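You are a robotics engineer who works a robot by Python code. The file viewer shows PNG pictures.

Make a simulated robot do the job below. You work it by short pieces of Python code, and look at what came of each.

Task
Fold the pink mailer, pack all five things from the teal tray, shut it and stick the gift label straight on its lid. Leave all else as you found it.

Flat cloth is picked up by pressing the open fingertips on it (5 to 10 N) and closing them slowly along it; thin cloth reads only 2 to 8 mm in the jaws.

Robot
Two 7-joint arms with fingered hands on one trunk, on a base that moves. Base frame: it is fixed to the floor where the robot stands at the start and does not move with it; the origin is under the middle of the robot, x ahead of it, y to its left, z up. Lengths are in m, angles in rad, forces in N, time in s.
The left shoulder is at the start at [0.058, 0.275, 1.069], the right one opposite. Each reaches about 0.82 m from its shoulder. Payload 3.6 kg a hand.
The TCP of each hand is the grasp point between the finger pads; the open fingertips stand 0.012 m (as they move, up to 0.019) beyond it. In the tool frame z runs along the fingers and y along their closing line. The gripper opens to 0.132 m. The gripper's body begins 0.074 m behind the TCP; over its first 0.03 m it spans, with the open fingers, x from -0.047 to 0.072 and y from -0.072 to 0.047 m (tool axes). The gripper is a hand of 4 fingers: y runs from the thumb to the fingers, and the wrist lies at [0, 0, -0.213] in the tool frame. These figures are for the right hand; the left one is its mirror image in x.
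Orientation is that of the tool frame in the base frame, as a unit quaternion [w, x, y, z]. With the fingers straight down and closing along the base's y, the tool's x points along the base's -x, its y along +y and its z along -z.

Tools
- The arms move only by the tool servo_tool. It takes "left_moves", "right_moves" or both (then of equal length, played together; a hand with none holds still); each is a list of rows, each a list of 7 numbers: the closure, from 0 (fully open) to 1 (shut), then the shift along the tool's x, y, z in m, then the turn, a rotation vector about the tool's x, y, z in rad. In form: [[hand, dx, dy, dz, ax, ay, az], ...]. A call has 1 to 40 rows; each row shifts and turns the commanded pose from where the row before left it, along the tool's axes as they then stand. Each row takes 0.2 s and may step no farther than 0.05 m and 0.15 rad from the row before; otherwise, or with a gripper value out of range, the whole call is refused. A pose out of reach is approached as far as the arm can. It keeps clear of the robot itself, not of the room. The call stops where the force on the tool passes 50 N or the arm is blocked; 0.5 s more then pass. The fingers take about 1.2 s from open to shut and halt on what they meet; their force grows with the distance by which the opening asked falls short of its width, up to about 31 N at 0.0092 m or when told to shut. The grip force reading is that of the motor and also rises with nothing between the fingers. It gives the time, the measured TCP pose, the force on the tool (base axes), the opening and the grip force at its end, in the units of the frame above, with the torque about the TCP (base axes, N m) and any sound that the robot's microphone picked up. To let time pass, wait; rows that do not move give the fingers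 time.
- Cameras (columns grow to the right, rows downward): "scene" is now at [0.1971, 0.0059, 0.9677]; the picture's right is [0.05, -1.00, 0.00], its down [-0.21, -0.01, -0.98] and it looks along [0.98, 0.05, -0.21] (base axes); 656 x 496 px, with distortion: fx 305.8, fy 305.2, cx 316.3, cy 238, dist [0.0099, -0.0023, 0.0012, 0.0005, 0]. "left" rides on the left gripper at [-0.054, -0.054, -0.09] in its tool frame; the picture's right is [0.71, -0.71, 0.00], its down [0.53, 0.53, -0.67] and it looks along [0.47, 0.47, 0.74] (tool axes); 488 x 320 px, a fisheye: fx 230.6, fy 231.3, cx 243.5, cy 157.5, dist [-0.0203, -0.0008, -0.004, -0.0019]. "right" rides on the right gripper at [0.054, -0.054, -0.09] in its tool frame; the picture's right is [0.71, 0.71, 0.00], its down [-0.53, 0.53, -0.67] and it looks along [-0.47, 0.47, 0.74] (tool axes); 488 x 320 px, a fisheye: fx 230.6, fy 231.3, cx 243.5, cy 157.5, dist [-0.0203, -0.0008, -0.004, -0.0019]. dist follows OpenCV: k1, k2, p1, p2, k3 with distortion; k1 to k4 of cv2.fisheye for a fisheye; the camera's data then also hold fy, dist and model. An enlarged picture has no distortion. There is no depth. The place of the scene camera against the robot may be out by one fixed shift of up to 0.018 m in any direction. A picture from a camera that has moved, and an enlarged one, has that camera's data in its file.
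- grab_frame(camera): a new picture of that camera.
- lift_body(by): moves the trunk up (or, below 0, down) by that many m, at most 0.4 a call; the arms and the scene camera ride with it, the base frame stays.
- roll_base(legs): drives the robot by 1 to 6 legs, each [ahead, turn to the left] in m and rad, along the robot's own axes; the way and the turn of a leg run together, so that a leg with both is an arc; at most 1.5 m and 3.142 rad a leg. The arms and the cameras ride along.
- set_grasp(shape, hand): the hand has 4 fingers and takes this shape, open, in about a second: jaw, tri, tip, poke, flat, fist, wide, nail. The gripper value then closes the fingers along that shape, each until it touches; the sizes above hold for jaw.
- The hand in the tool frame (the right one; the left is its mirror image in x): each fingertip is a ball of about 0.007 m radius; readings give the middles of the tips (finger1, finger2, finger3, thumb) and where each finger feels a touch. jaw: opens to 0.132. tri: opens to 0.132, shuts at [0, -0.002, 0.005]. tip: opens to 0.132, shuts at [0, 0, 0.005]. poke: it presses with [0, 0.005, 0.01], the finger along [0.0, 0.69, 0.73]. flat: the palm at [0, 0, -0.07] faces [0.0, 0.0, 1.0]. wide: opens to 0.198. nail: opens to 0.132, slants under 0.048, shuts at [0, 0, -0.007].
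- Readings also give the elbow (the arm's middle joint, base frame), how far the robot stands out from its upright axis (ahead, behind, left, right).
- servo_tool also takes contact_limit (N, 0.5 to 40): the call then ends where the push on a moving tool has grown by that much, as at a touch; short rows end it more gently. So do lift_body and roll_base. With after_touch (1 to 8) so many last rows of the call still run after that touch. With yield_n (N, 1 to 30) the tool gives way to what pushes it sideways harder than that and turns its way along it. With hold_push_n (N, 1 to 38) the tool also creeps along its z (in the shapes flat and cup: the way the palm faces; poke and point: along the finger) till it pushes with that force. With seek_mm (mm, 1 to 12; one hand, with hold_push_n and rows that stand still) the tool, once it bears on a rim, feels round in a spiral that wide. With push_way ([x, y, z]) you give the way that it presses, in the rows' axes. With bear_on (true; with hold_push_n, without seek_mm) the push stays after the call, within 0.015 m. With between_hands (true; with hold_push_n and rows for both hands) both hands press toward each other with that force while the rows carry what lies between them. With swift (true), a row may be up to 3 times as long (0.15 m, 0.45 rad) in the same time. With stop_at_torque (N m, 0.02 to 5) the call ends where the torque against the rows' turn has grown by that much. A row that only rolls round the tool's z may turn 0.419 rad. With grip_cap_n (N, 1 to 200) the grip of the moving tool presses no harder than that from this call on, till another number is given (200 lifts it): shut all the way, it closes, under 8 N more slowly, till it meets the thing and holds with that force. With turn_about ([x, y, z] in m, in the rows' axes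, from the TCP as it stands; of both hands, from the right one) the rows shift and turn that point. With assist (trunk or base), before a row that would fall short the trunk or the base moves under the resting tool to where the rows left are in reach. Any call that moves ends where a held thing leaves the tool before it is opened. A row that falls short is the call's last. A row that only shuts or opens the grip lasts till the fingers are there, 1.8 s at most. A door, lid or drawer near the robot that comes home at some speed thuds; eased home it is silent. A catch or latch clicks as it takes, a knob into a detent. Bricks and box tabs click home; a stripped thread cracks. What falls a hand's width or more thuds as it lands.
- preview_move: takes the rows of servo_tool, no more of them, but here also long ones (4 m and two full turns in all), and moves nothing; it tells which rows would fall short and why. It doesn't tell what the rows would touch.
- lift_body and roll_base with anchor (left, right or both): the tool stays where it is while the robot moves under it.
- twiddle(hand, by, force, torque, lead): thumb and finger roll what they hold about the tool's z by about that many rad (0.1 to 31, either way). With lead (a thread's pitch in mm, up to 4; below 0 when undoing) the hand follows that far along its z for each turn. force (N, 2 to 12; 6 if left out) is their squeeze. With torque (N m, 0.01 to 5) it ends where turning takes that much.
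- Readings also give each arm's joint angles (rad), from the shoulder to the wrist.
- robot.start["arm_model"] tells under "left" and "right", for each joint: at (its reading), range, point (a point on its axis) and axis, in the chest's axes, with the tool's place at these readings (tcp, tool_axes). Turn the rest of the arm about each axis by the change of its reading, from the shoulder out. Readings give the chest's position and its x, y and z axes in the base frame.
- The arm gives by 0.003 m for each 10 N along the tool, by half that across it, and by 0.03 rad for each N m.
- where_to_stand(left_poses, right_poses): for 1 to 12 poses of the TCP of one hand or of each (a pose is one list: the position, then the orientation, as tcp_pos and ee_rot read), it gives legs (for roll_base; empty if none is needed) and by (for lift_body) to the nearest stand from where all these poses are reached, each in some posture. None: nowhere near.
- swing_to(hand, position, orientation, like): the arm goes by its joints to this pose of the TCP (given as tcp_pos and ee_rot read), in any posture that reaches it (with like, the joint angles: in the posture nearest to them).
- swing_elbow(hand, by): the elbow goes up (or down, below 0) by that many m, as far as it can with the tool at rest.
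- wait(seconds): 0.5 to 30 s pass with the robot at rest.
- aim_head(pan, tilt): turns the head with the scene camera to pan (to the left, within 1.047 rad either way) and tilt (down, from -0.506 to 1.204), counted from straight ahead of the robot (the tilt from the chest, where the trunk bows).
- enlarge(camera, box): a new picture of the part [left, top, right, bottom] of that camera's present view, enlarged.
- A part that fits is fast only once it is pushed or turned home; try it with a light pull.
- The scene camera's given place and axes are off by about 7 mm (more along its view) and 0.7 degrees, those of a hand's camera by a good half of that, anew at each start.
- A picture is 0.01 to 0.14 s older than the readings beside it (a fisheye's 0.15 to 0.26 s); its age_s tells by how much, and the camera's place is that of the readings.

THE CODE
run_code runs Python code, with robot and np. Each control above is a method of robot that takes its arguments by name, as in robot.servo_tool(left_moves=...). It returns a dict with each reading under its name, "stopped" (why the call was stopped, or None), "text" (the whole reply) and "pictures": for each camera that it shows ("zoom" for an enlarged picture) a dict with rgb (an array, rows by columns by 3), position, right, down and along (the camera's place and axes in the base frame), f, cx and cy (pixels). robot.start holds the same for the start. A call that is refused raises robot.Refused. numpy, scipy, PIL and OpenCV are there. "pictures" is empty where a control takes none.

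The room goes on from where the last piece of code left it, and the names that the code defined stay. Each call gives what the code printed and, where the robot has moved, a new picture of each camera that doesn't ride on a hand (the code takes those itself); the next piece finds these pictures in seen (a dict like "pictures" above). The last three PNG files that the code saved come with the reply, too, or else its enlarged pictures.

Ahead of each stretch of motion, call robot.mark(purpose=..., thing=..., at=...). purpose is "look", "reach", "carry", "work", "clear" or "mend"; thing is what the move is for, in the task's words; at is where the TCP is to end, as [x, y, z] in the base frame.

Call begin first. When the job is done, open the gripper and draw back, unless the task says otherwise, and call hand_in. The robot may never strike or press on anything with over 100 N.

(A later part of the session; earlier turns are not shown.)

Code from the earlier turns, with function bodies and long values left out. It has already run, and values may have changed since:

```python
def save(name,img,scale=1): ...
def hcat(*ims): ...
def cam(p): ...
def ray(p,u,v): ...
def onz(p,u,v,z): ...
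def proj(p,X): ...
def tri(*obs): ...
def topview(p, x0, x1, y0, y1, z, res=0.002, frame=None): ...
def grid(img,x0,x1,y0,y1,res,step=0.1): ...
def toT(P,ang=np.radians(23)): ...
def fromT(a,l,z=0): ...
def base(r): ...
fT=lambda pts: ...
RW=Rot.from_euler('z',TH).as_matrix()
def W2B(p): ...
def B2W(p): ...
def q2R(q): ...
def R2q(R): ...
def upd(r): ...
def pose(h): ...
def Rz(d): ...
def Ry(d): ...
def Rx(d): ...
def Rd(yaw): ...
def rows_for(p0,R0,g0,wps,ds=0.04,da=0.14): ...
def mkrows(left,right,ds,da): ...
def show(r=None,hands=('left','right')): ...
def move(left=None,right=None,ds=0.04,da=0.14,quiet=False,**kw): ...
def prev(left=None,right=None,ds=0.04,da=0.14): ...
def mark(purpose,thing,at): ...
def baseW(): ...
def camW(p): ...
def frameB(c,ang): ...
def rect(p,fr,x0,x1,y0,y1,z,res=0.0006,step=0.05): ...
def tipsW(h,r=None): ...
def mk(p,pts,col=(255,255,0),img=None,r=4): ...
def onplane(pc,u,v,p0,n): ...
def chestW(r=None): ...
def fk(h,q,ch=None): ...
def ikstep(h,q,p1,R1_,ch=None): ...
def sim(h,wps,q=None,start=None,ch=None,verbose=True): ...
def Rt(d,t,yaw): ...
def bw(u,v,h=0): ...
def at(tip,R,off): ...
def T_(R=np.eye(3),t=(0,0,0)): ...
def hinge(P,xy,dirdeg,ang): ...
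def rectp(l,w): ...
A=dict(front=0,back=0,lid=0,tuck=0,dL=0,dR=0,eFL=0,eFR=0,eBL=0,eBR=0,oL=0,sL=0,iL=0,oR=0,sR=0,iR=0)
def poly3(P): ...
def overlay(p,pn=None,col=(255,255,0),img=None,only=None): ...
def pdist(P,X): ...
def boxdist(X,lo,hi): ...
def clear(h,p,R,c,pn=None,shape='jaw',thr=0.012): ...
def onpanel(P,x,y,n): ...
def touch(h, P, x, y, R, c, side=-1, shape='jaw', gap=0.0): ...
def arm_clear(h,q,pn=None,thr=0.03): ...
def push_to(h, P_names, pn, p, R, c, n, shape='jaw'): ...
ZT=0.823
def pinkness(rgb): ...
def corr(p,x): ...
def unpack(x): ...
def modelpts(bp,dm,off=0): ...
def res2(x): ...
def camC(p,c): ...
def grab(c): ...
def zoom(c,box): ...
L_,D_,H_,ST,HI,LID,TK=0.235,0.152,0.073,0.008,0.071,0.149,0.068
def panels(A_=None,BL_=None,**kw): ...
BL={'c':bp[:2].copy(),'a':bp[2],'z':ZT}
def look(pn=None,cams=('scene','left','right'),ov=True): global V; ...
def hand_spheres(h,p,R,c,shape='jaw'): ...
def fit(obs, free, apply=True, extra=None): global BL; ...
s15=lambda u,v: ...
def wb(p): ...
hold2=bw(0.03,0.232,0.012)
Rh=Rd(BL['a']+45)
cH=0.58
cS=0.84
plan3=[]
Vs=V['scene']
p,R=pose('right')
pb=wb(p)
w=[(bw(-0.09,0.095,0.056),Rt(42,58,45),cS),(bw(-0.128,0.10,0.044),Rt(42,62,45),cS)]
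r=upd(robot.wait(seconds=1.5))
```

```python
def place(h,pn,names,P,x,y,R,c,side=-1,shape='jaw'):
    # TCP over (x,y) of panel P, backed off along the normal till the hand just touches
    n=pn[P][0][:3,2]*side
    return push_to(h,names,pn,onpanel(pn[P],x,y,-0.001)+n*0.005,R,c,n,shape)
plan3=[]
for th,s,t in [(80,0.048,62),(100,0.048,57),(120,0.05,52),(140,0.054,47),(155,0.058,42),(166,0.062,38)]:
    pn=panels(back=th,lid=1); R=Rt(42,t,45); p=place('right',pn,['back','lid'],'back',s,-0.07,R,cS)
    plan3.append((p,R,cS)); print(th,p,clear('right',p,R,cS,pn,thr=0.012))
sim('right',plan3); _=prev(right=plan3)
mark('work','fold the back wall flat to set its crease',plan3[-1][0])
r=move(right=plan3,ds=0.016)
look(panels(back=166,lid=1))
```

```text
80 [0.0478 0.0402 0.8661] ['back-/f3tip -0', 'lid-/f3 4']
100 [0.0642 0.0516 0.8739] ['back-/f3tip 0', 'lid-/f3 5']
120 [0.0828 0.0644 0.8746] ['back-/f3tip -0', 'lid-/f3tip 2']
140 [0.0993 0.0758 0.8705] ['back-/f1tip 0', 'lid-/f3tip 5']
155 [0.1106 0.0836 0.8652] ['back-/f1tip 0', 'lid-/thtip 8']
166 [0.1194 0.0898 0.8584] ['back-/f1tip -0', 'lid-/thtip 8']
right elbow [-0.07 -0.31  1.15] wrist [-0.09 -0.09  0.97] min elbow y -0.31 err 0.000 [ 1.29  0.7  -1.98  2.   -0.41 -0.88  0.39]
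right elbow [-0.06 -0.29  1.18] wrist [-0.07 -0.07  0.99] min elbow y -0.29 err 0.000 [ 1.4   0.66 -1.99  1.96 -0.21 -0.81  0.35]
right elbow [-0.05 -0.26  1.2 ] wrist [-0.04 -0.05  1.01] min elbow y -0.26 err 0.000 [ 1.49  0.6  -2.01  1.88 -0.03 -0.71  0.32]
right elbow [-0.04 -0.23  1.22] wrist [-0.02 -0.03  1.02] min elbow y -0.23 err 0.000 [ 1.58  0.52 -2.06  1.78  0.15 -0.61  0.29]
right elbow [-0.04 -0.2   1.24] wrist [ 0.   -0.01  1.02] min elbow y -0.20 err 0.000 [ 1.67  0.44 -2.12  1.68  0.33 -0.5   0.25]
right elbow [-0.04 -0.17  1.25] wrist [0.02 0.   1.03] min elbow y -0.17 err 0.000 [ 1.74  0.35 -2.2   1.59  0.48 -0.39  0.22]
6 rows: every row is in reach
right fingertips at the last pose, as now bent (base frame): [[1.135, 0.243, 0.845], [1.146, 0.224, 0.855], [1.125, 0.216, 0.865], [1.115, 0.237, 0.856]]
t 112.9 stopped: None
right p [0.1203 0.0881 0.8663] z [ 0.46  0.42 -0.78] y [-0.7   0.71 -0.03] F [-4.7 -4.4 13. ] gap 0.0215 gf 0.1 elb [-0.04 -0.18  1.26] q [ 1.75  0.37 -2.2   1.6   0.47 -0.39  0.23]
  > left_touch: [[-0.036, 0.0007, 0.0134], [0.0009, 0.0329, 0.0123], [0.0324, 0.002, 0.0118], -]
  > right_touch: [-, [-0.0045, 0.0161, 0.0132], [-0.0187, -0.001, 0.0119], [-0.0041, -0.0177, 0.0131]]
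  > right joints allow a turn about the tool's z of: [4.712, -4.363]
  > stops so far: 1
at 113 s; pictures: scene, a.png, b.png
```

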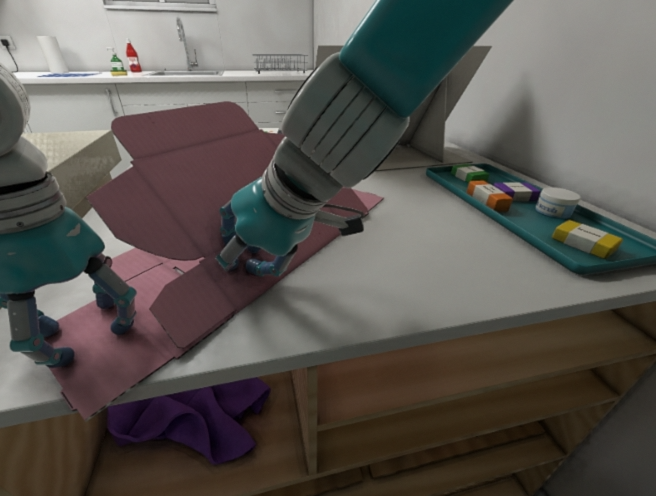

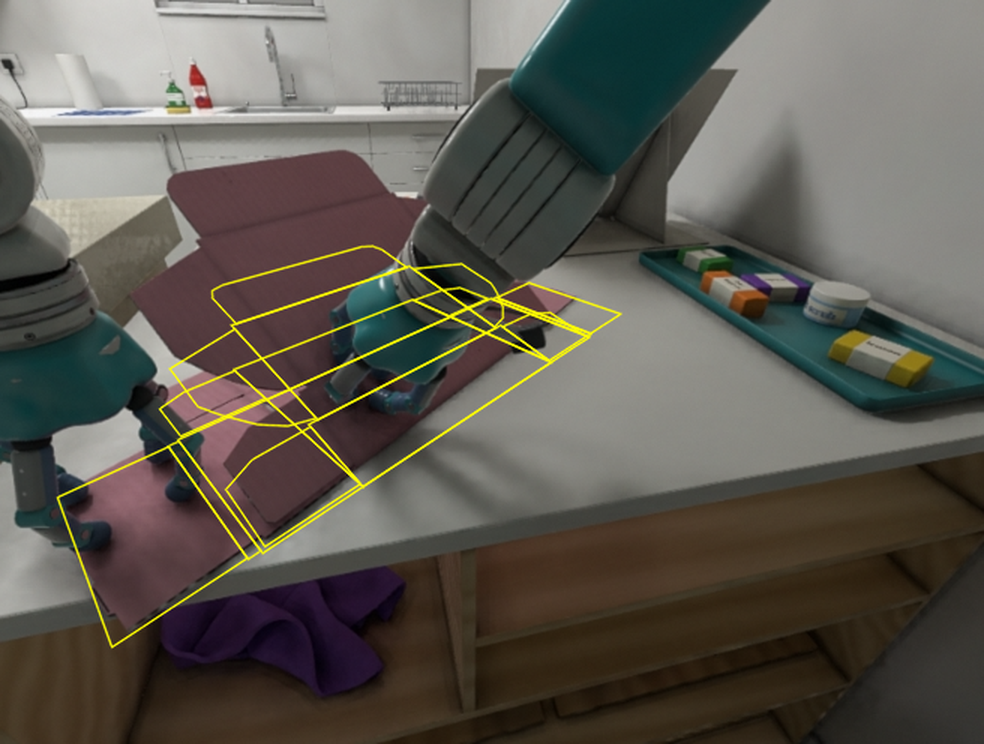

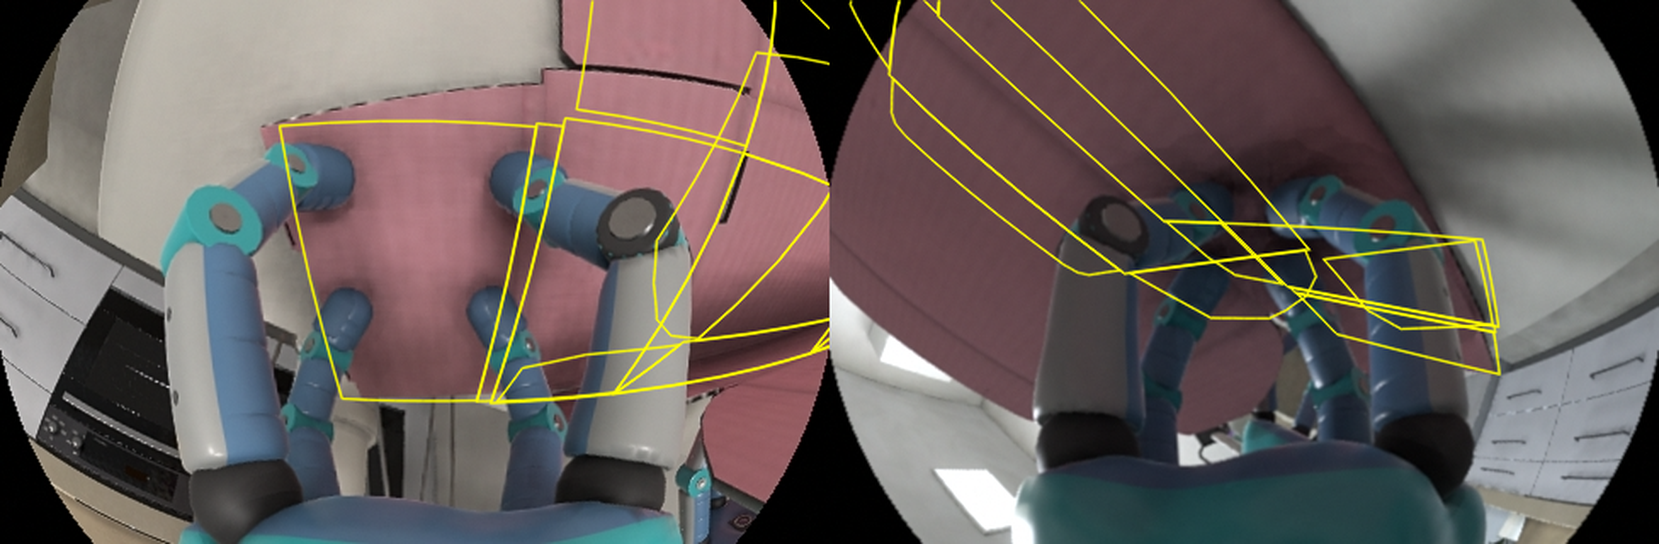

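```python
p,R=pose('right')
mark('work','hold the back crease folded',p)
r=move(right=[(p+np.array([-0.001,-0.001,0.002]),R,cS)],quiet=True)
for i in range(3):
    r=upd(robot.wait(seconds=2.5)); print((np.array(r['right_ft_force'])@RW).round(2),pose('right')[0])
look(ov=False)
```

```text
[-2.65 -2.14  6.1 ] [0.1208 0.0884 0.8656]
[-3.54 -2.19  6.7 ] [0.1208 0.0884 0.8656]
[-2.99 -1.66  5.  ] [0.1206 0.0881 0.8654]
at 122 s; pictures: scene, a.png, b.png
```

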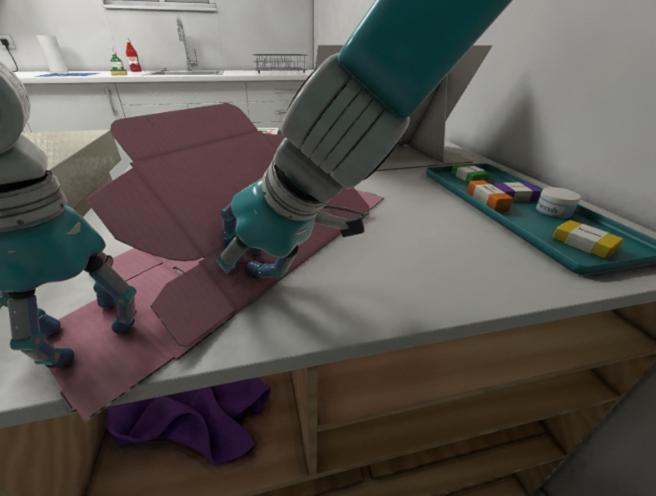

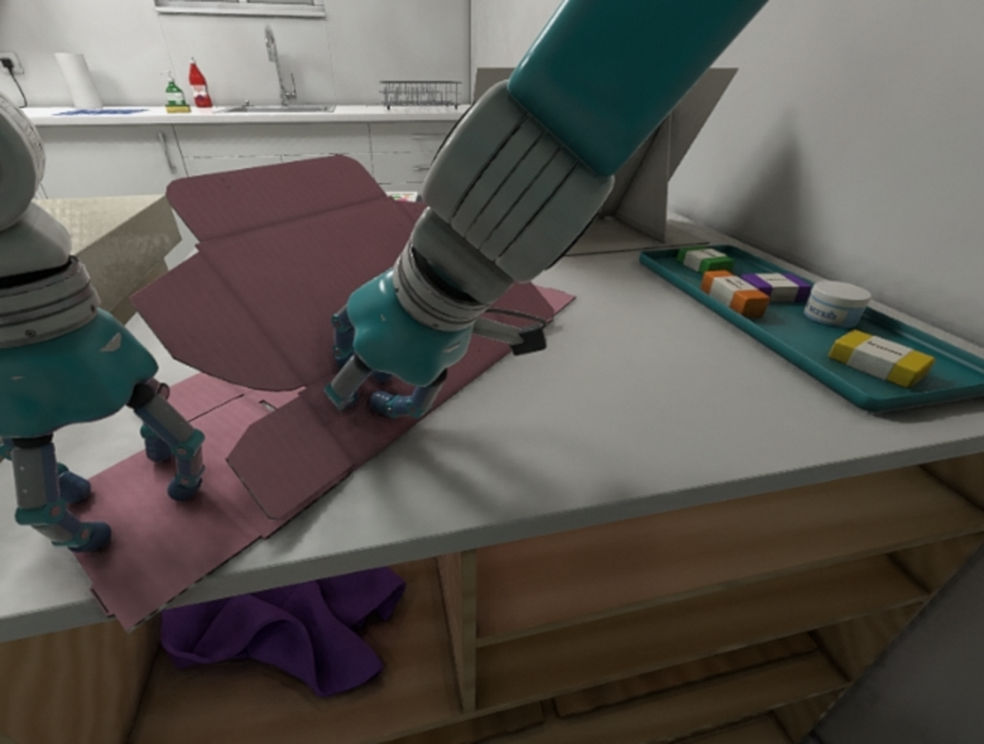

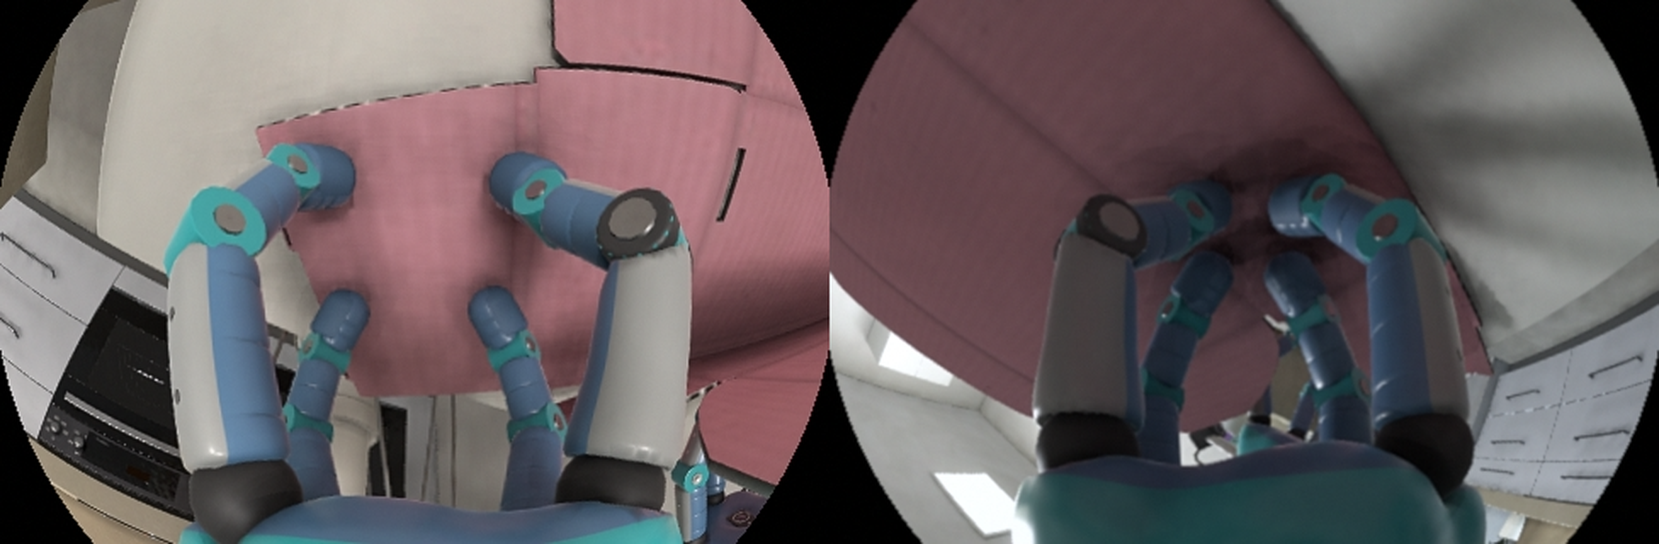

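```python
Vs=V['scene']; A['back']=135; BL['a']=43
s17=lambda u,v,off=0:((u-off+0.5)/1.7-0.5,(v+0.5)/1.7-0.5)
Vl=V['left']
so=fit([(Vs,'dL',(0.064,0.120),s15(131,299)),(Vs,'lid',(LID,-0.1095),s15(196,244)),(Vs,'lid',(LID,0.1095),s15(392,196)),(Vs,'eBL',(0.072,0.056),s15(227,459)),(Vs,'eBL',(0.072,0.003),s15(272,517)),(Vs,'iL',(HI,0.0725),s15(125,625)),(Vs,'iR',(HI,-0.0725),s15(575,296)),(Vs,'oL',(0.075,0.076),s15(263,538)),(Vl,'iL',(HI,-0.0725),s17(257,128)),(Vl,'oL',(0.075,-0.076),s17(534,68)),(Vl,'oL',(0,-0.076),s17(746,90))],['cx','cy','a','back','lid'])
p,R=pose('right'); print(wb(p))
w=[(bw(-0.08,0.07,0.058),Rt(46,52,45),cS),(bw(-0.13,0.075,0.045),Rt(50,62,45),cS),(bw(-0.15,0.08,0.038),Rt(50,66,45),cS)]
for th in(50,60,70,80): print(th,clear('right',*w[-1],panels(back=th),thr=0.02))
sim('right',w)
mark('clear','pink mailer back wall',w[-1][0])
r=move(right=w,ds=0.02)
r=upd(robot.wait(seconds=1)); show(r,('right',))
look(panels(back=70))
```

```text
{'cx': np.float64(206.4), 'cy': np.float64(64.3), 'a': np.float64(41.7), 'back': np.float64(137.2), 'lid': np.float64(7.4)} res [1.4 1.4 0.8 1.8 4.3 6.2 0.8 6.8 6.1 1.6 3.6]
[-0.0481  0.0749  0.0424]
50 ['back-/f3tip 6', 'lid-/f3 4', 'table/cam 4']
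60 ['back-/f3tip 19', 'lid-/f3tip 19', 'table/cam 4']
70 ['table/cam 4']
80 ['table/cam 4']
right elbow [-0.06 -0.28  1.19] wrist [-0.02 -0.06  1.01] min elbow y -0.28 err 0.000 [ 1.45  0.64 -1.94  1.81  0.01 -0.56  0.25]
right elbow [-0.1  -0.35  1.13] wrist [-0.06 -0.11  0.97] min elbow y -0.35 err 0.000 [ 1.13  0.81 -1.77  1.92 -0.42 -0.55  0.32]
right elbow [-0.13 -0.37  1.1 ] wrist [-0.08 -0.12  0.95] min elbow y -0.37 err 0.000 [ 0.99  0.84 -1.7   1.95 -0.6  -0.56  0.35]
t 123.5 stopped: None
right p [0.0412 0.0248 0.8569] z [ 0.58  0.7  -0.42] y [-0.74  0.67  0.09] F [0.7 0.4 0.2] gap 0.0217 gf 0.0 elb [-0.12 -0.36  1.1 ] q [ 1.04  0.84 -1.76  1.97 -0.61 -0.6   0.39]
  > left_touch: [[-0.0345, -0.0007, 0.0136], [0.0002, 0.0345, 0.0131], [0.0349, 0.0, 0.0132], -]
  > right joints allow a turn about the tool's z of: [5.411, -4.189]
  > stops so far: 1
t 124.5 stopped: None
right p [0.0385 0.0261 0.8579] z [ 0.58  0.7  -0.42] y [-0.74  0.67  0.09] F [-0.3 -0.5 -0.1] gap 0.0217 gf 0.0 elb [-0.12 -0.36  1.1 ] q [ 1.04  0.84 -1.76  1.97 -0.61 -0.6   0.39]
  > left_touch: [[-0.0337, 0.0013, 0.0131], [-0.0005, 0.0348, 0.0128], [0.0353, 0.0012, 0.0129], -]
  > stops so far: 1
at 125 s; pictures: scene, a.png, b.png
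```

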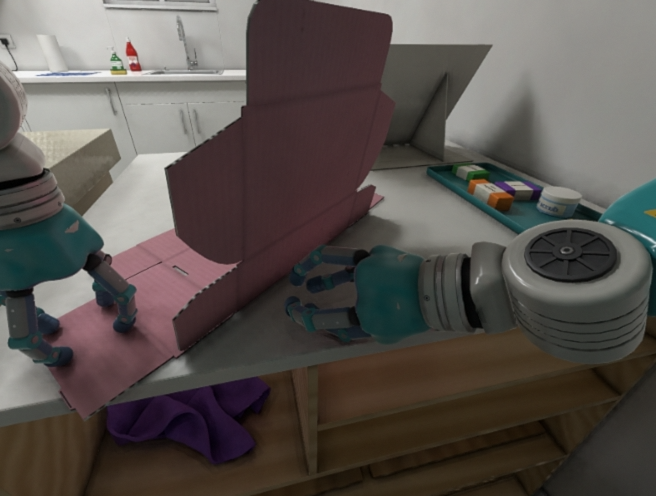

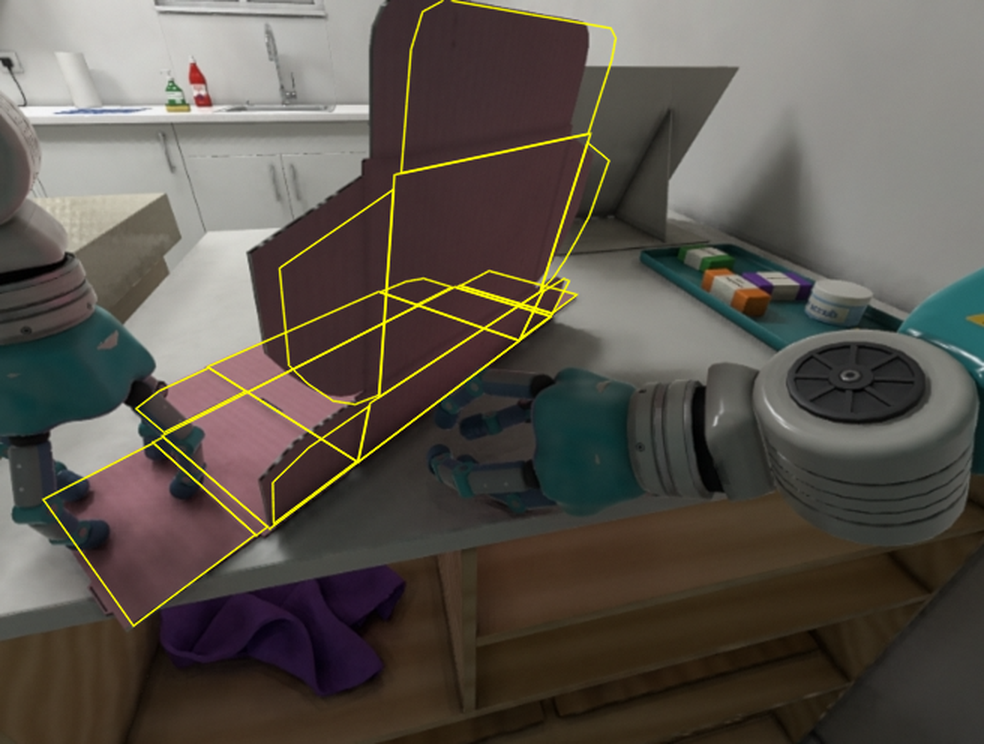

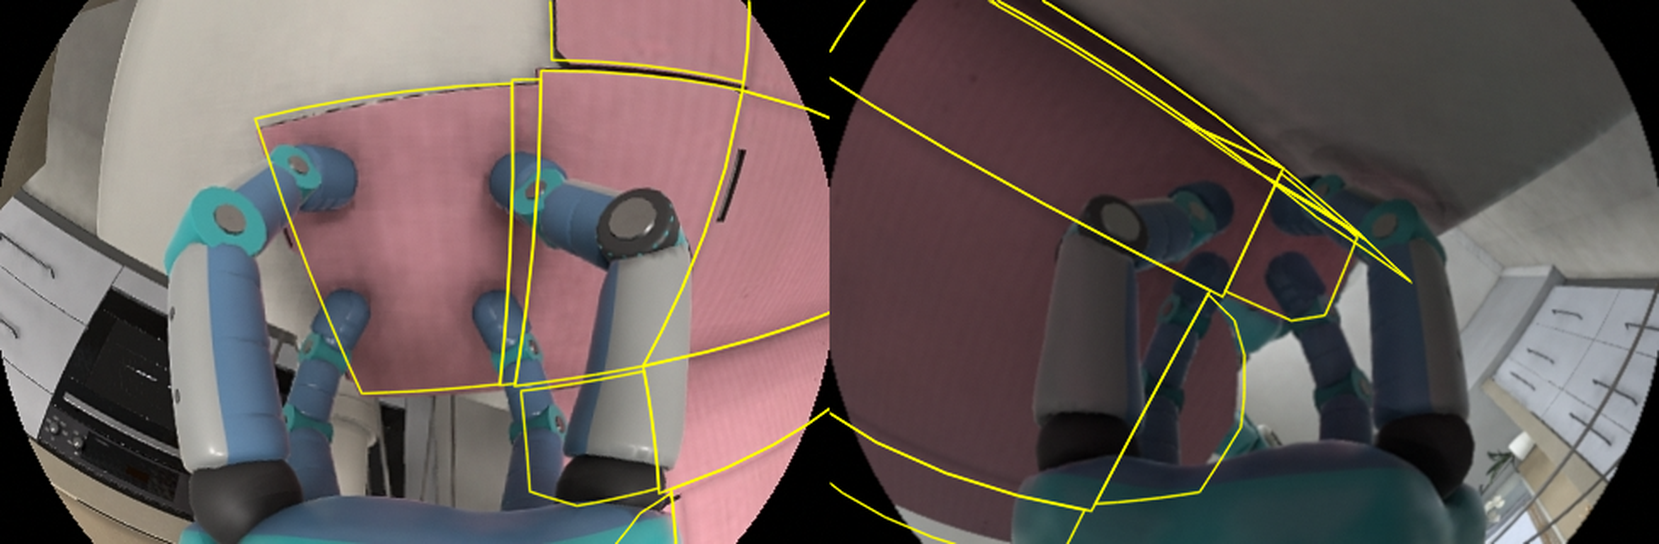

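```python
Vs=V['scene']; A['back']=78
so=fit([(Vs,'dL',(0.064,0.120),s15(249,252)),(Vs,'dL',(0.064,0.066),s15(262,343)),(Vs,'lid',(LID,-0.1095),s15(363,160)),(Vs,'dR',(0.064,-0.120),s15(593,156)),(Vs,'eBL',(0.072,0.056),s15(260,479)),(Vs,'eBL',(0.072,0.003),s15(270,527)),(Vs,'iL',(HI,0.0725),s15(128,624)),(Vs,'iR',(HI,-0.0725),s15(575,296)),(Vs,'eBR',(0.072,-0.056),s15(562,278)),(Vs,'oL',(0.075,0.076),s15(263,538)),(V['left'],'oL',(0.075,-0.076),s17(538,68)),(V['left'],'oL',(0,-0.076),s17(746,90))],['cx','cy','a','back','lid'])
Z=zoom('scene',[130,180,330,380]); save('a.png',overlay(Vs),1.5); save('b.png',hcat(Z['rgb'],overlay(Z)))
```

```text
{'cx': np.float64(204.8), 'cy': np.float64(64.8), 'a': np.float64(41.3), 'back': np.float64(79.2), 'lid': np.float64(0.9)} res [1.1 5.6 0.5 1.4 3.3 1.8 1.9 2.1 0.8 5.7 0.3 3.3]
at 125 s; pictures: a.png, b.png
```

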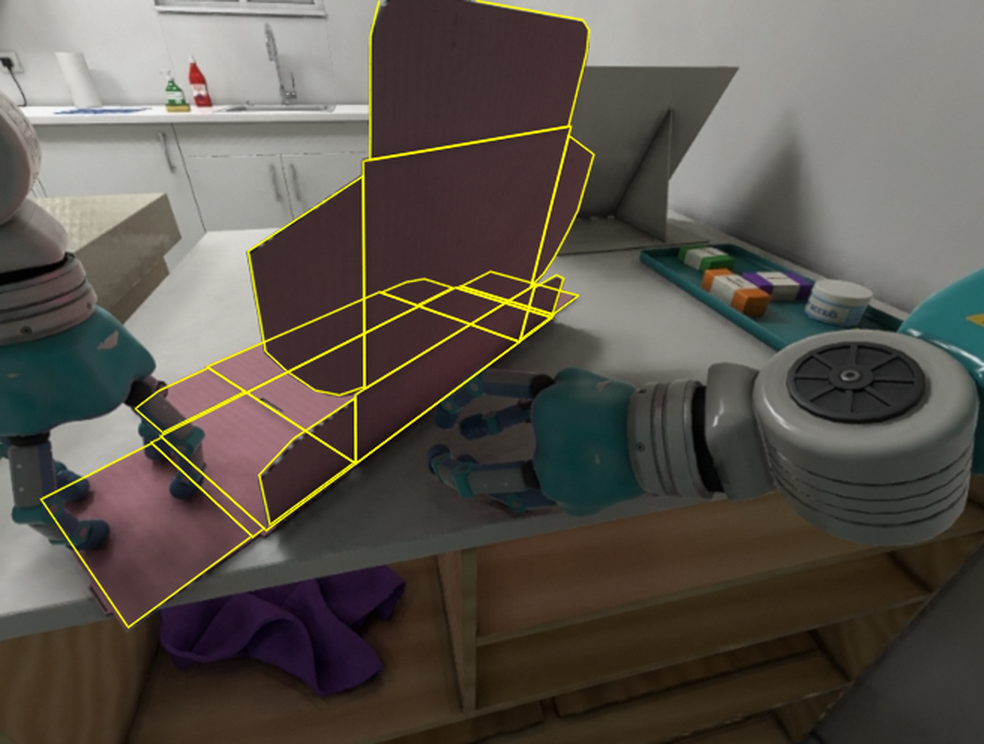

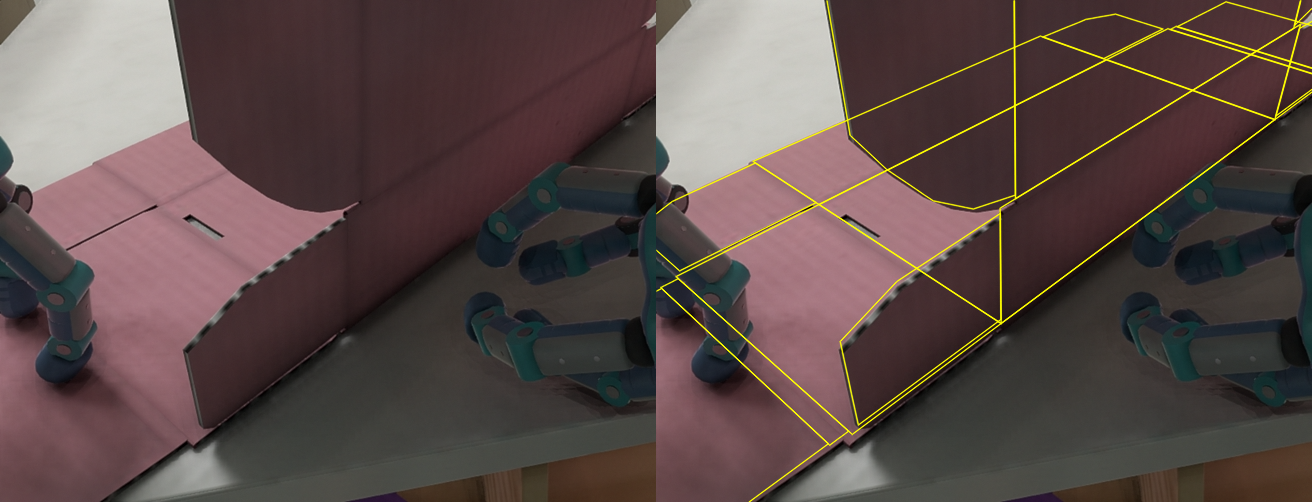

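```python
cH=0.7
h3=bw(-0.022,0.072,0.012); Rh=Rd(BL['a']-45)
pl=pose('left')[0]
Lw=[(pl+[0,0,0.03],None),(h3+[0,0,0.035]+0.5*(pl-h3)*[1,1,0],Rd(35),0.65),(h3+[0,0,0.018],Rh,cH),(h3+[0,0,0.003],Rh,cH)]
qL=sim('left',Lw)
for w in Lw[1:]: print(clear('left',*w,thr=0.02))
print(arm_clear('left',qL))
Rw=[(np.array([-0.02,-0.08,0.89]),Rt(55,66,45),cS),(np.array([-0.07,-0.20,0.92]),Rt(70,66,45),cS)]
sim('right',Rw); prev(Lw,Rw)
# the turn
a0=BL['a']; c0=BL['c'].copy(); c1=np.array([0.04,0.03]); turn=[]
for f in np.linspace(0,1,9)[1:]:
    a=a0+(180-a0)*f; c=c0+(c1-c0)*np.array([f**1.3,f]); turn.append((np.r_[c,ZT+0.012]+Rz(a)@[-0.022,0.072,0],Rd(a-45),cH))
    pn=panels(BL_={'c':c,'a':a,'z':ZT}); X=np.vstack([poly3(P) for P in pn.values()]); print(round(a),turn[-1][0],X.min(0).round(2),X.max(0).round(2),clear('right',*Rw[-1],pn,thr=0.03))
sim('left',turn,q=qL,start=(h3,Rh))
```

```text
left elbow [-0.06  0.49  1.19] wrist [0.07 0.26 1.08] min elbow y 0.49 err 0.000 [ 1.39  0.76 -1.62  1.63 -1.64  1.17  0.99]
left elbow [-0.04  0.41  1.18] wrist [0.11 0.18 1.08] min elbow y 0.41 err 0.000 [ 1.44  0.5  -1.59  1.32 -1.56  1.22  0.15]
left elbow [-0.05  0.31  1.15] wrist [0.14 0.1  1.07] min elbow y 0.31 err 0.000 [ 1.44  0.15 -1.55  0.79 -1.52  1.26 -0.72]
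left elbow [-0.05  0.3   1.14] wrist [0.14 0.1  1.05] min elbow y 0.30 err 0.000 [ 1.42  0.13 -1.56  0.74 -1.52  1.24 -0.74]
[]
['base+/f1tip 18']
['base+/f1tip 3', 'back+/f3 20', 'table/f1tip 6']
[]
right elbow [-0.22 -0.46  1.14] wrist [-0.13 -0.24  0.98] min elbow y -0.46 err 0.000 [ 0.82  1.26 -1.6   2.19 -0.99 -0.33  0.64]
right elbow [-0.39 -0.49  1.1 ] wrist [-0.14 -0.38  1.01] min elbow y -0.49 err 0.000 [-0.18  1.29 -0.31  2.04 -0.79  0.69  0.48]
13 rows: every row is in reach
left fingertips at the last pose, as now bent (base frame): [[1.088, 0.201, 0.822], [1.132, 0.179, 0.822], [1.154, 0.223, 0.822], [1.109, 0.244, 0.822]]
right fingertips at the last pose, as now bent (base frame): [[1.2, 0.577, 0.903], [1.209, 0.568, 0.924], [1.186, 0.564, 0.932], [1.178, 0.572, 0.911]]
59 [0.1208 0.0792 0.835 ] [-0.08 -0.14  0.82] [0.46 0.27 1.11] []
76 [0.1024 0.0522 0.835 ] [-0.1  -0.09  0.82] [0.46 0.24 1.11] []
93 [0.0881 0.0256 0.835 ] [-0.12 -0.08  0.82] [0.43 0.21 1.11] []
111 [0.0783 0.0014 0.835 ] [-0.14 -0.12  0.82] [0.42 0.24 1.11] []
128 [ 0.0721 -0.0186  0.835 ] [-0.14 -0.18  0.82] [0.37 0.27 1.11] []
145 [ 0.0685 -0.033   0.835 ] [-0.12 -0.23  0.82] [0.31 0.3  1.11] []
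163 [ 0.0658 -0.0409  0.835 ] [-0.12 -0.25  0.82] [0.22 0.32 1.11] []
180 [ 0.062 -0.042  0.835] [-0.11 -0.24  0.82] [0.17 0.3  1.11] []
left elbow [-0.06  0.29  1.14] wrist [0.12 0.08 1.05] min elbow y 0.29 err 0.000 [ 1.42  0.09 -1.57  0.79 -1.53  1.23 -0.35]
left elbow [-0.06  0.27  1.14] wrist [0.1  0.05 1.05] min elbow y 0.27 err 0.000 [ 1.44  0.04 -1.58  0.79 -1.54  1.23  0.01]
left elbow [-0.07  0.25  1.14] wrist [0.09 0.03 1.05] min elbow y 0.25 err 0.000 [ 1.45 -0.03 -1.58  0.75 -1.54  1.24  0.34]
left elbow [-0.08  0.23  1.14] wrist [0.08 0.   1.05] min elbow y 0.23 err 0.000 [ 1.46 -0.12 -1.57  0.65 -1.53  1.25  0.64]
left elbow [-0.1   0.2   1.14] wrist [ 0.07 -0.02  1.05] min elbow y 0.20 err 0.000 [ 1.47 -0.22 -1.56  0.5  -1.52  1.26  0.89]
left elbow [-0.12  0.17  1.13] wrist [ 0.07 -0.03  1.05] min elbow y 0.17 err 0.000 [ 1.47 -0.36 -1.55  0.27 -1.5   1.27  1.09]
left elbow [-0.13  0.16  1.13] wrist [ 0.06 -0.04  1.05] min elbow y 0.16 err 0.003 [ 1.48 -0.4  -1.55  0.2  -1.49  1.27  1.37]
left elbow [-0.13  0.16  1.13] wrist [ 0.06 -0.04  1.05] min elbow y 0.16 err 0.002 [ 1.48 -0.4  -1.56  0.22 -1.48  1.27  1.68]
at 125 s; pictures: scene
```

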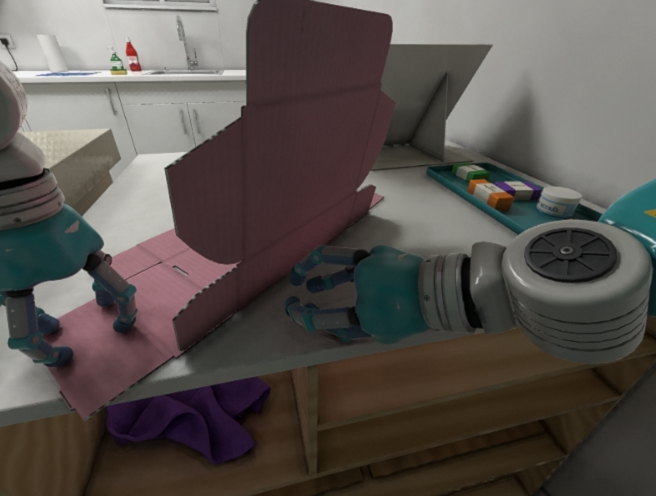

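```python
mark('reach','pink mailer base, to turn the blank',h3)
r=move(Lw,[Rw[0]+(4,),Rw[1]+(8,)],quiet=True)
r=upd(robot.servo_tool(left_moves=[[cH,0,0,0,0,0,0]]*3,hold_push_n=10,bear_on=True)); show(r)
look(cams=('scene','left'))
```

```text
t 128.7 stopped: None
left p [0.1385 0.103  0.8359] z [ 0.01 -0.   -1.  ] y [ 0.07  1.   -0.  ] F [ 0.1  1.7 10.6] gap 0.0387 gf 0.1 elb [-0.05  0.3   1.14] q [ 1.42  0.15 -1.56  0.81 -1.54  1.23 -0.7 ]
right p [-0.0668 -0.2018  0.9193] z [ 0.32  0.86 -0.41] y [-0.79  0.48  0.38] F [ 0.6 -0.1 -0.1] gap 0.0217 gf 0.0 elb [-0.26 -0.49  1.24] q [ 1.19  1.61 -2.1   2.07 -2.6  -0.59  2.4 ]
  > left_touch: [[-0.0255, 0.0, 0.0135], [-0.0003, 0.0259, 0.0142], [0.0264, -0.0005, 0.0133], [0.0015, -0.0286, 0.013]]
  > left joints allow a turn about the tool's z of: [2.269, -3.665]
  > stops so far: 1
at 129 s; pictures: scene, a.png, b.png
```

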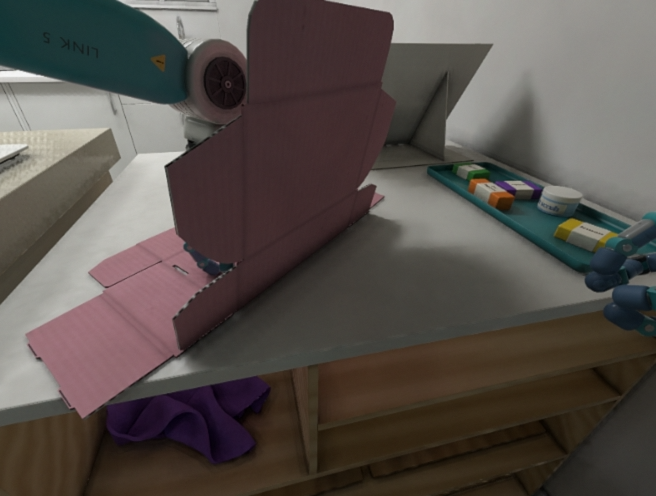

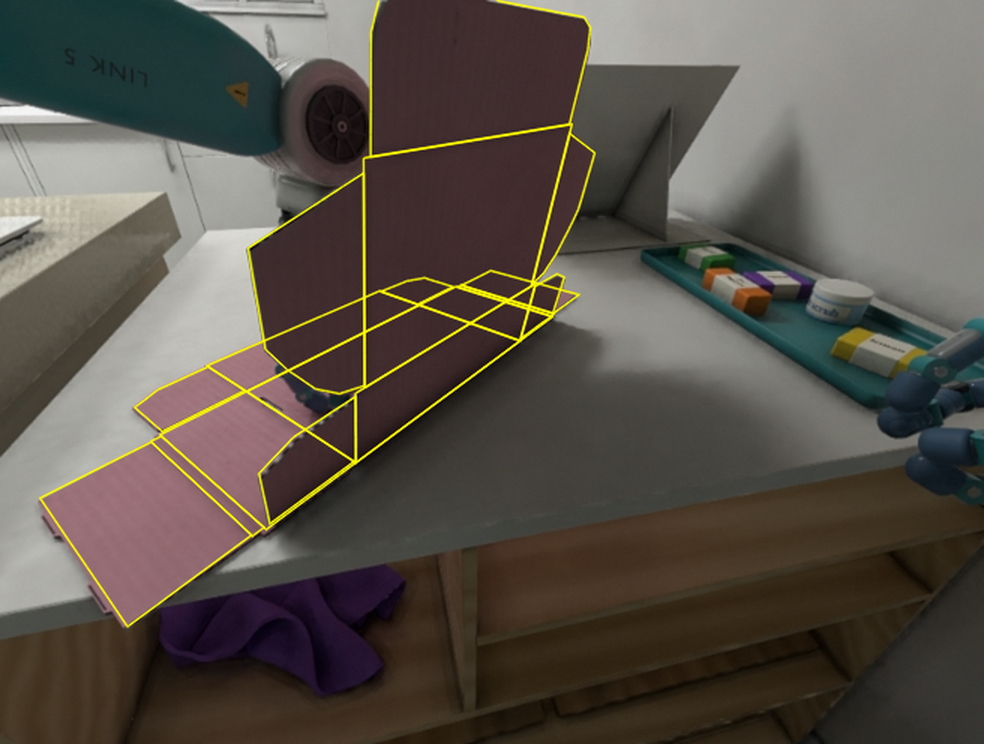

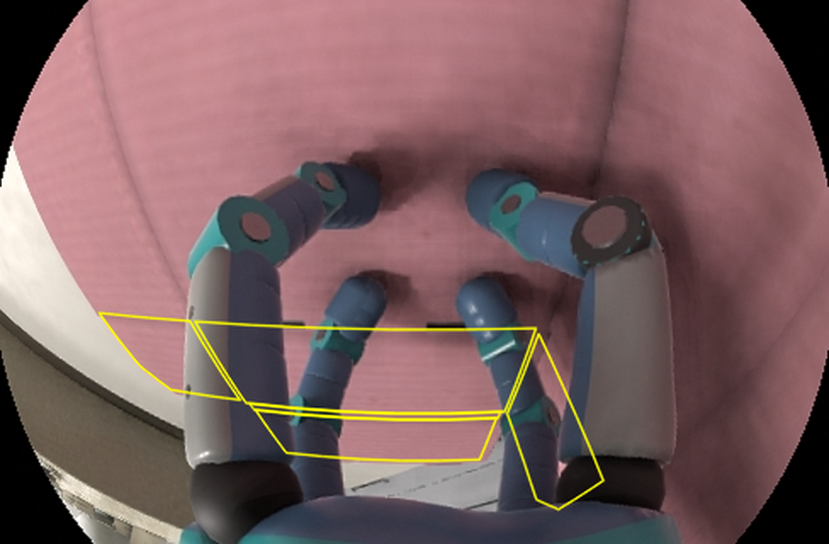

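```python
ph,Rh0=pose('left'); off=wb(ph); print(off)
yaw0=np.degrees(np.arctan2(-Rh0[0,1],Rh0[1,1])); print(yaw0)
a0=BL['a']; c0=BL['c'].copy(); c1=np.array([0.04,0.065]); turn=[]; states=[]
for f in np.linspace(0,1,9)[1:]:
    a=a0+(180-a0)*f; c=c0+(c1-c0)*np.array([f**1.3,f]); turn.append((np.r_[c,ZT]+Rz(a)@off,Rd(yaw0+a-a0),cH)); states.append({'c':c,'a':a,'z':ZT})
prev(left=turn)
mark('work','turn the mailer blank so its front faces me',turn[-1][0])
r=move(left=turn[:4],da=0.11,hold_push_n=8,bear_on=True)
look(panels(BL_=states[3]),cams=('scene','left'))
```

```text
[-0.0246  0.0725  0.0129]
-4.000146787889592
24 rows: left hand would fall short: row 16, 18, 19, 21 (row 16: the arm would meet the robot's body; short by 0.004 m and 0.087 rad; the last pose is in reach with the trunk moved by -0.1 m; with assist the robot looks for a place from which the rows are in reach)
left fingertips at the last pose, as now bent (base frame): [[1.17, 0.334, 0.826], [1.156, 0.368, 0.826], [1.122, 0.354, 0.826], [1.136, 0.32, 0.826]]
t 131.6 stopped: None
left p [0.079  0.017  0.8355] z [-0. -0. -1.] y [-0.91  0.42  0.  ] F [1.3 3.  8.6] gap 0.0398 gf 0.1 elb [-0.07  0.25  1.14] q [ 1.46 -0.03 -1.58  0.8  -1.55  1.24  0.69]
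  > left_touch: [[-0.026, -0.001, 0.0137], -, [0.0284, 0.0023, 0.0085], [-0.0014, -0.0293, 0.0127]]
  > left joints allow a turn about the tool's z of: [3.665, -2.269]
  > stops so far: 1
at 132 s; pictures: scene, a.png, b.png
```

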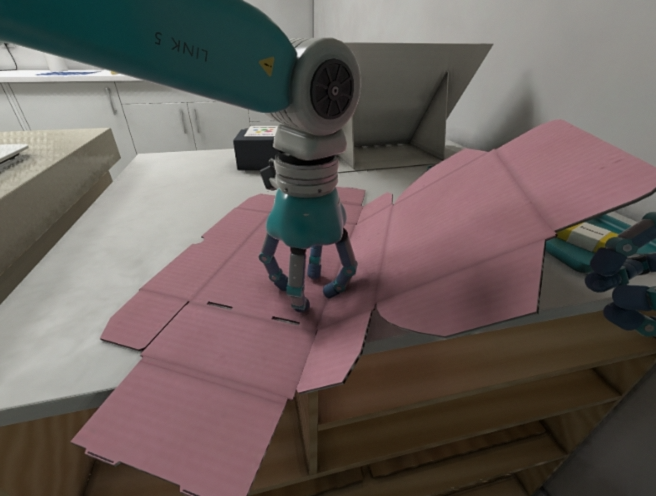

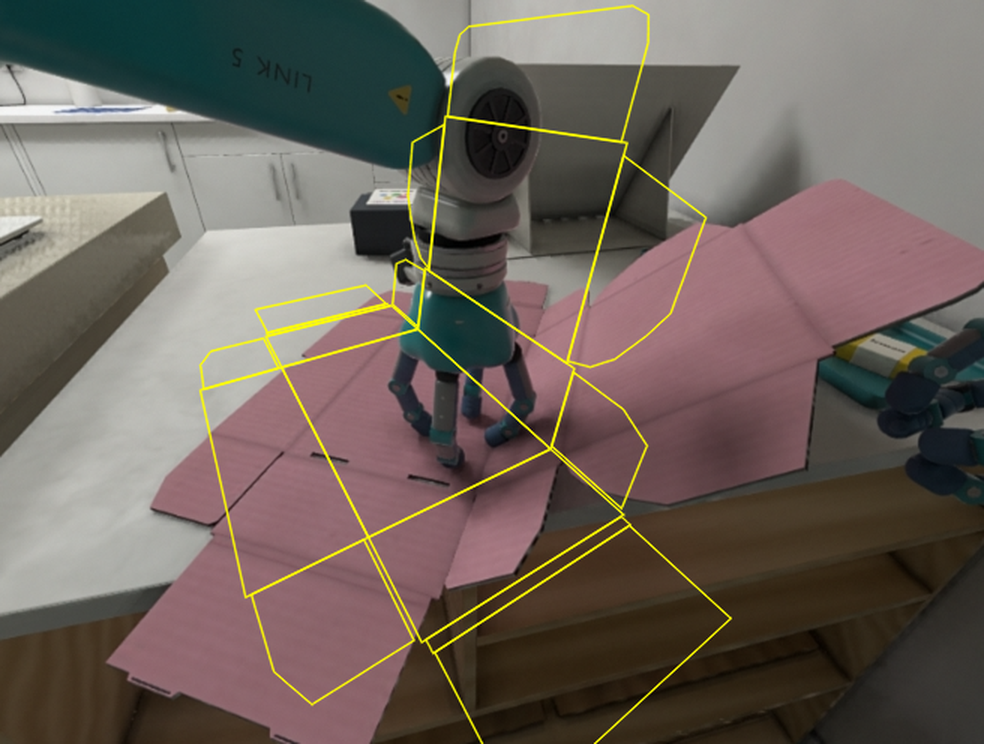

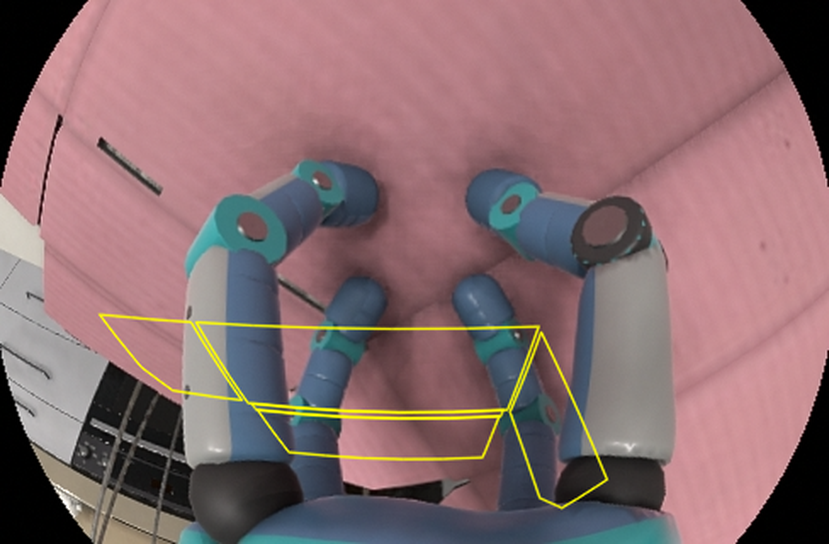

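```python
Vs=V['scene']; Vl=V['left']; A['back']=30; BL={'c':np.array([0.15,0.05]),'a':78,'z':ZT}
so=fit([(Vs,'iL',(HI,-0.0725),s15(108,661)),(Vs,'eFL',(0.072,-0.056),s15(151,509)),(Vs,'oL',(0,-0.076),s15(283,453)),(Vs,'oL',(0.075,0.076),s15(440,598)),(Vs,'eBL',(0.072,0.056),s15(515,572)),(Vs,'dL',(0.064,0.120),s15(808,468)),(Vs,'lid',(LID,-0.1095),s15(831,349)),(Vs,'iR',(HI,-0.0725),s15(546,283)),(Vs,'lid',(LID,0.1095),s15(741,225))],['cx','cy','a','back','lid'])
print(wb(tipsW('left')), wb(pose('left')[0]))
print(clear('right',*pose('right'),cS,thr=0.05))
save('a.png',overlay(Vs),1.5); save('b.png',overlay(Vl),1.7)
```

```text
{'cx': np.float64(159.5), 'cy': np.float64(32.6), 'a': np.float64(62.1), 'back': np.float64(40.7), 'lid': np.float64(-0.6)} res [2.2 0.  3.2 1.9 1.5 1.6 1.9 2.7 0.9]
[[-0.0242  0.0652  0.0076]
 [-0.0517  0.0897  0.0074]
 [-0.0757  0.0626  0.0072]
 [-0.0501  0.0367  0.0077]] [-0.0514  0.0638  0.0125]
['tuck-/f3 40']
at 132 s; pictures: a.png, b.png
```

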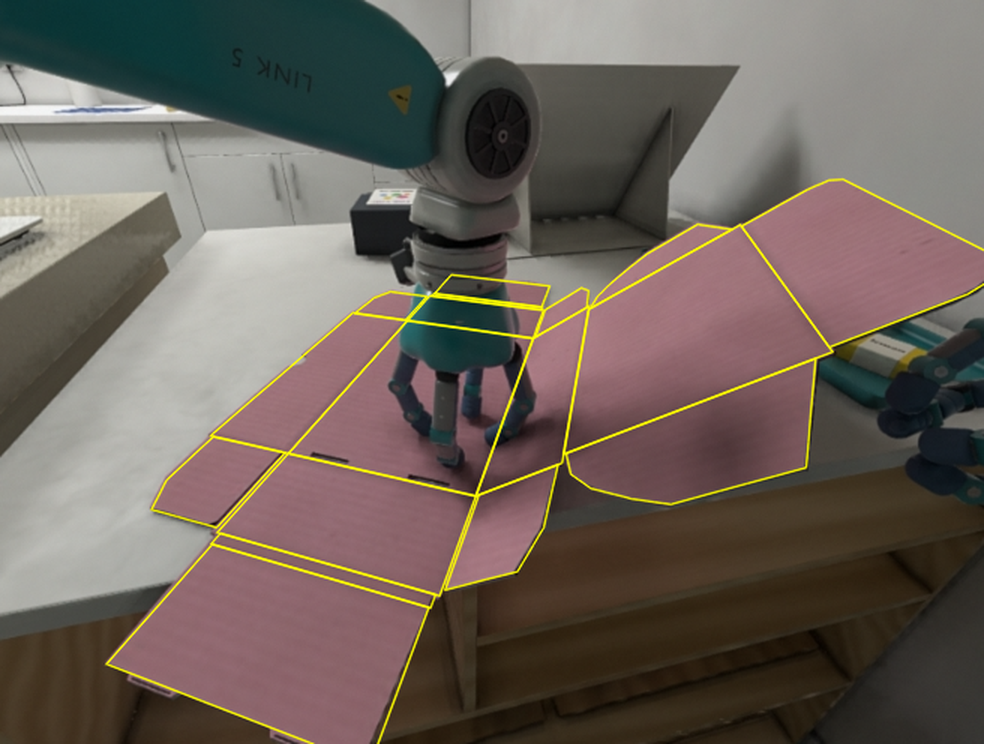

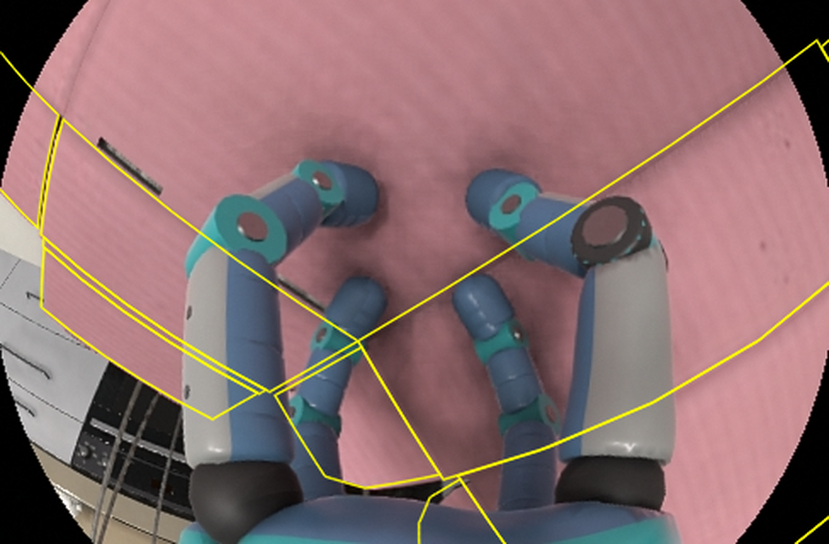

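```python
cH=0.35
h4=bw(0.004,0.052,0.012); Rh=Rd(BL['a']-45)
pl=pose('left')[0]
Lw=[(bw(-0.03,0.06,0.03),Rd(58),0.7),(h4+[0,0,0.02],Rd(30),0.5),(h4+[0,0,0.008],Rh,cH),(h4+[0,0,0.002],Rh,cH)]
sim('left',Lw); prev(left=Lw)
mark('mend','pink mailer base: regrip after the slip',h4)
r=move(left=Lw,quiet=True)
r=upd(robot.servo_tool(left_moves=[[cH,0,0,0,0,0,0]]*3,hold_push_n=20,bear_on=True)); show(r,('left',))
look(panels(back=75),cams=('scene','left'))
```

```text
left elbow [-0.06  0.27  1.15] wrist [0.09 0.03 1.07] min elbow y 0.27 err 0.000 [ 1.48  0.03 -1.56  0.85 -1.54  1.26  0.55]
left elbow [-0.05  0.28  1.15] wrist [0.12 0.06 1.07] min elbow y 0.27 err 0.000 [ 1.46  0.08 -1.55  0.82 -1.53  1.26 -0.01]
left elbow [-0.05  0.28  1.15] wrist [0.12 0.06 1.06] min elbow y 0.28 err 0.000 [ 1.44  0.06 -1.56  0.79 -1.54  1.25 -0.26]
left elbow [-0.06  0.28  1.14] wrist [0.12 0.06 1.05] min elbow y 0.28 err 0.000 [ 1.43  0.05 -1.56  0.77 -1.54  1.24 -0.27]
8 rows: every row is in reach
left fingertips at the last pose, as now bent (base frame): [[1.106, 0.245, 0.828], [1.143, 0.243, 0.828], [1.144, 0.278, 0.828], [1.109, 0.283, 0.828]]
t 134.4 stopped: None
left p [0.1145 0.0593 0.8348] z [-0.    0.01 -1.  ] y [-0.3   0.95  0.01] F [-2.5  2.9 19.5] gap 0.0854 gf 0.1 elb [-0.06  0.27  1.14] q [ 1.44  0.03 -1.56  0.74 -1.54  1.25 -0.27]
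  > left_touch: [[-0.0502, -0.0017, 0.0108], [-0.0001, 0.0514, 0.0123], [0.0514, -0.0009, 0.0119], [-0.0003, -0.0542, 0.011]]
  > left joints allow a turn about the tool's z of: [2.618, -3.316]
  > stops so far: 1
at 134 s; pictures: scene, a.png, b.png
```

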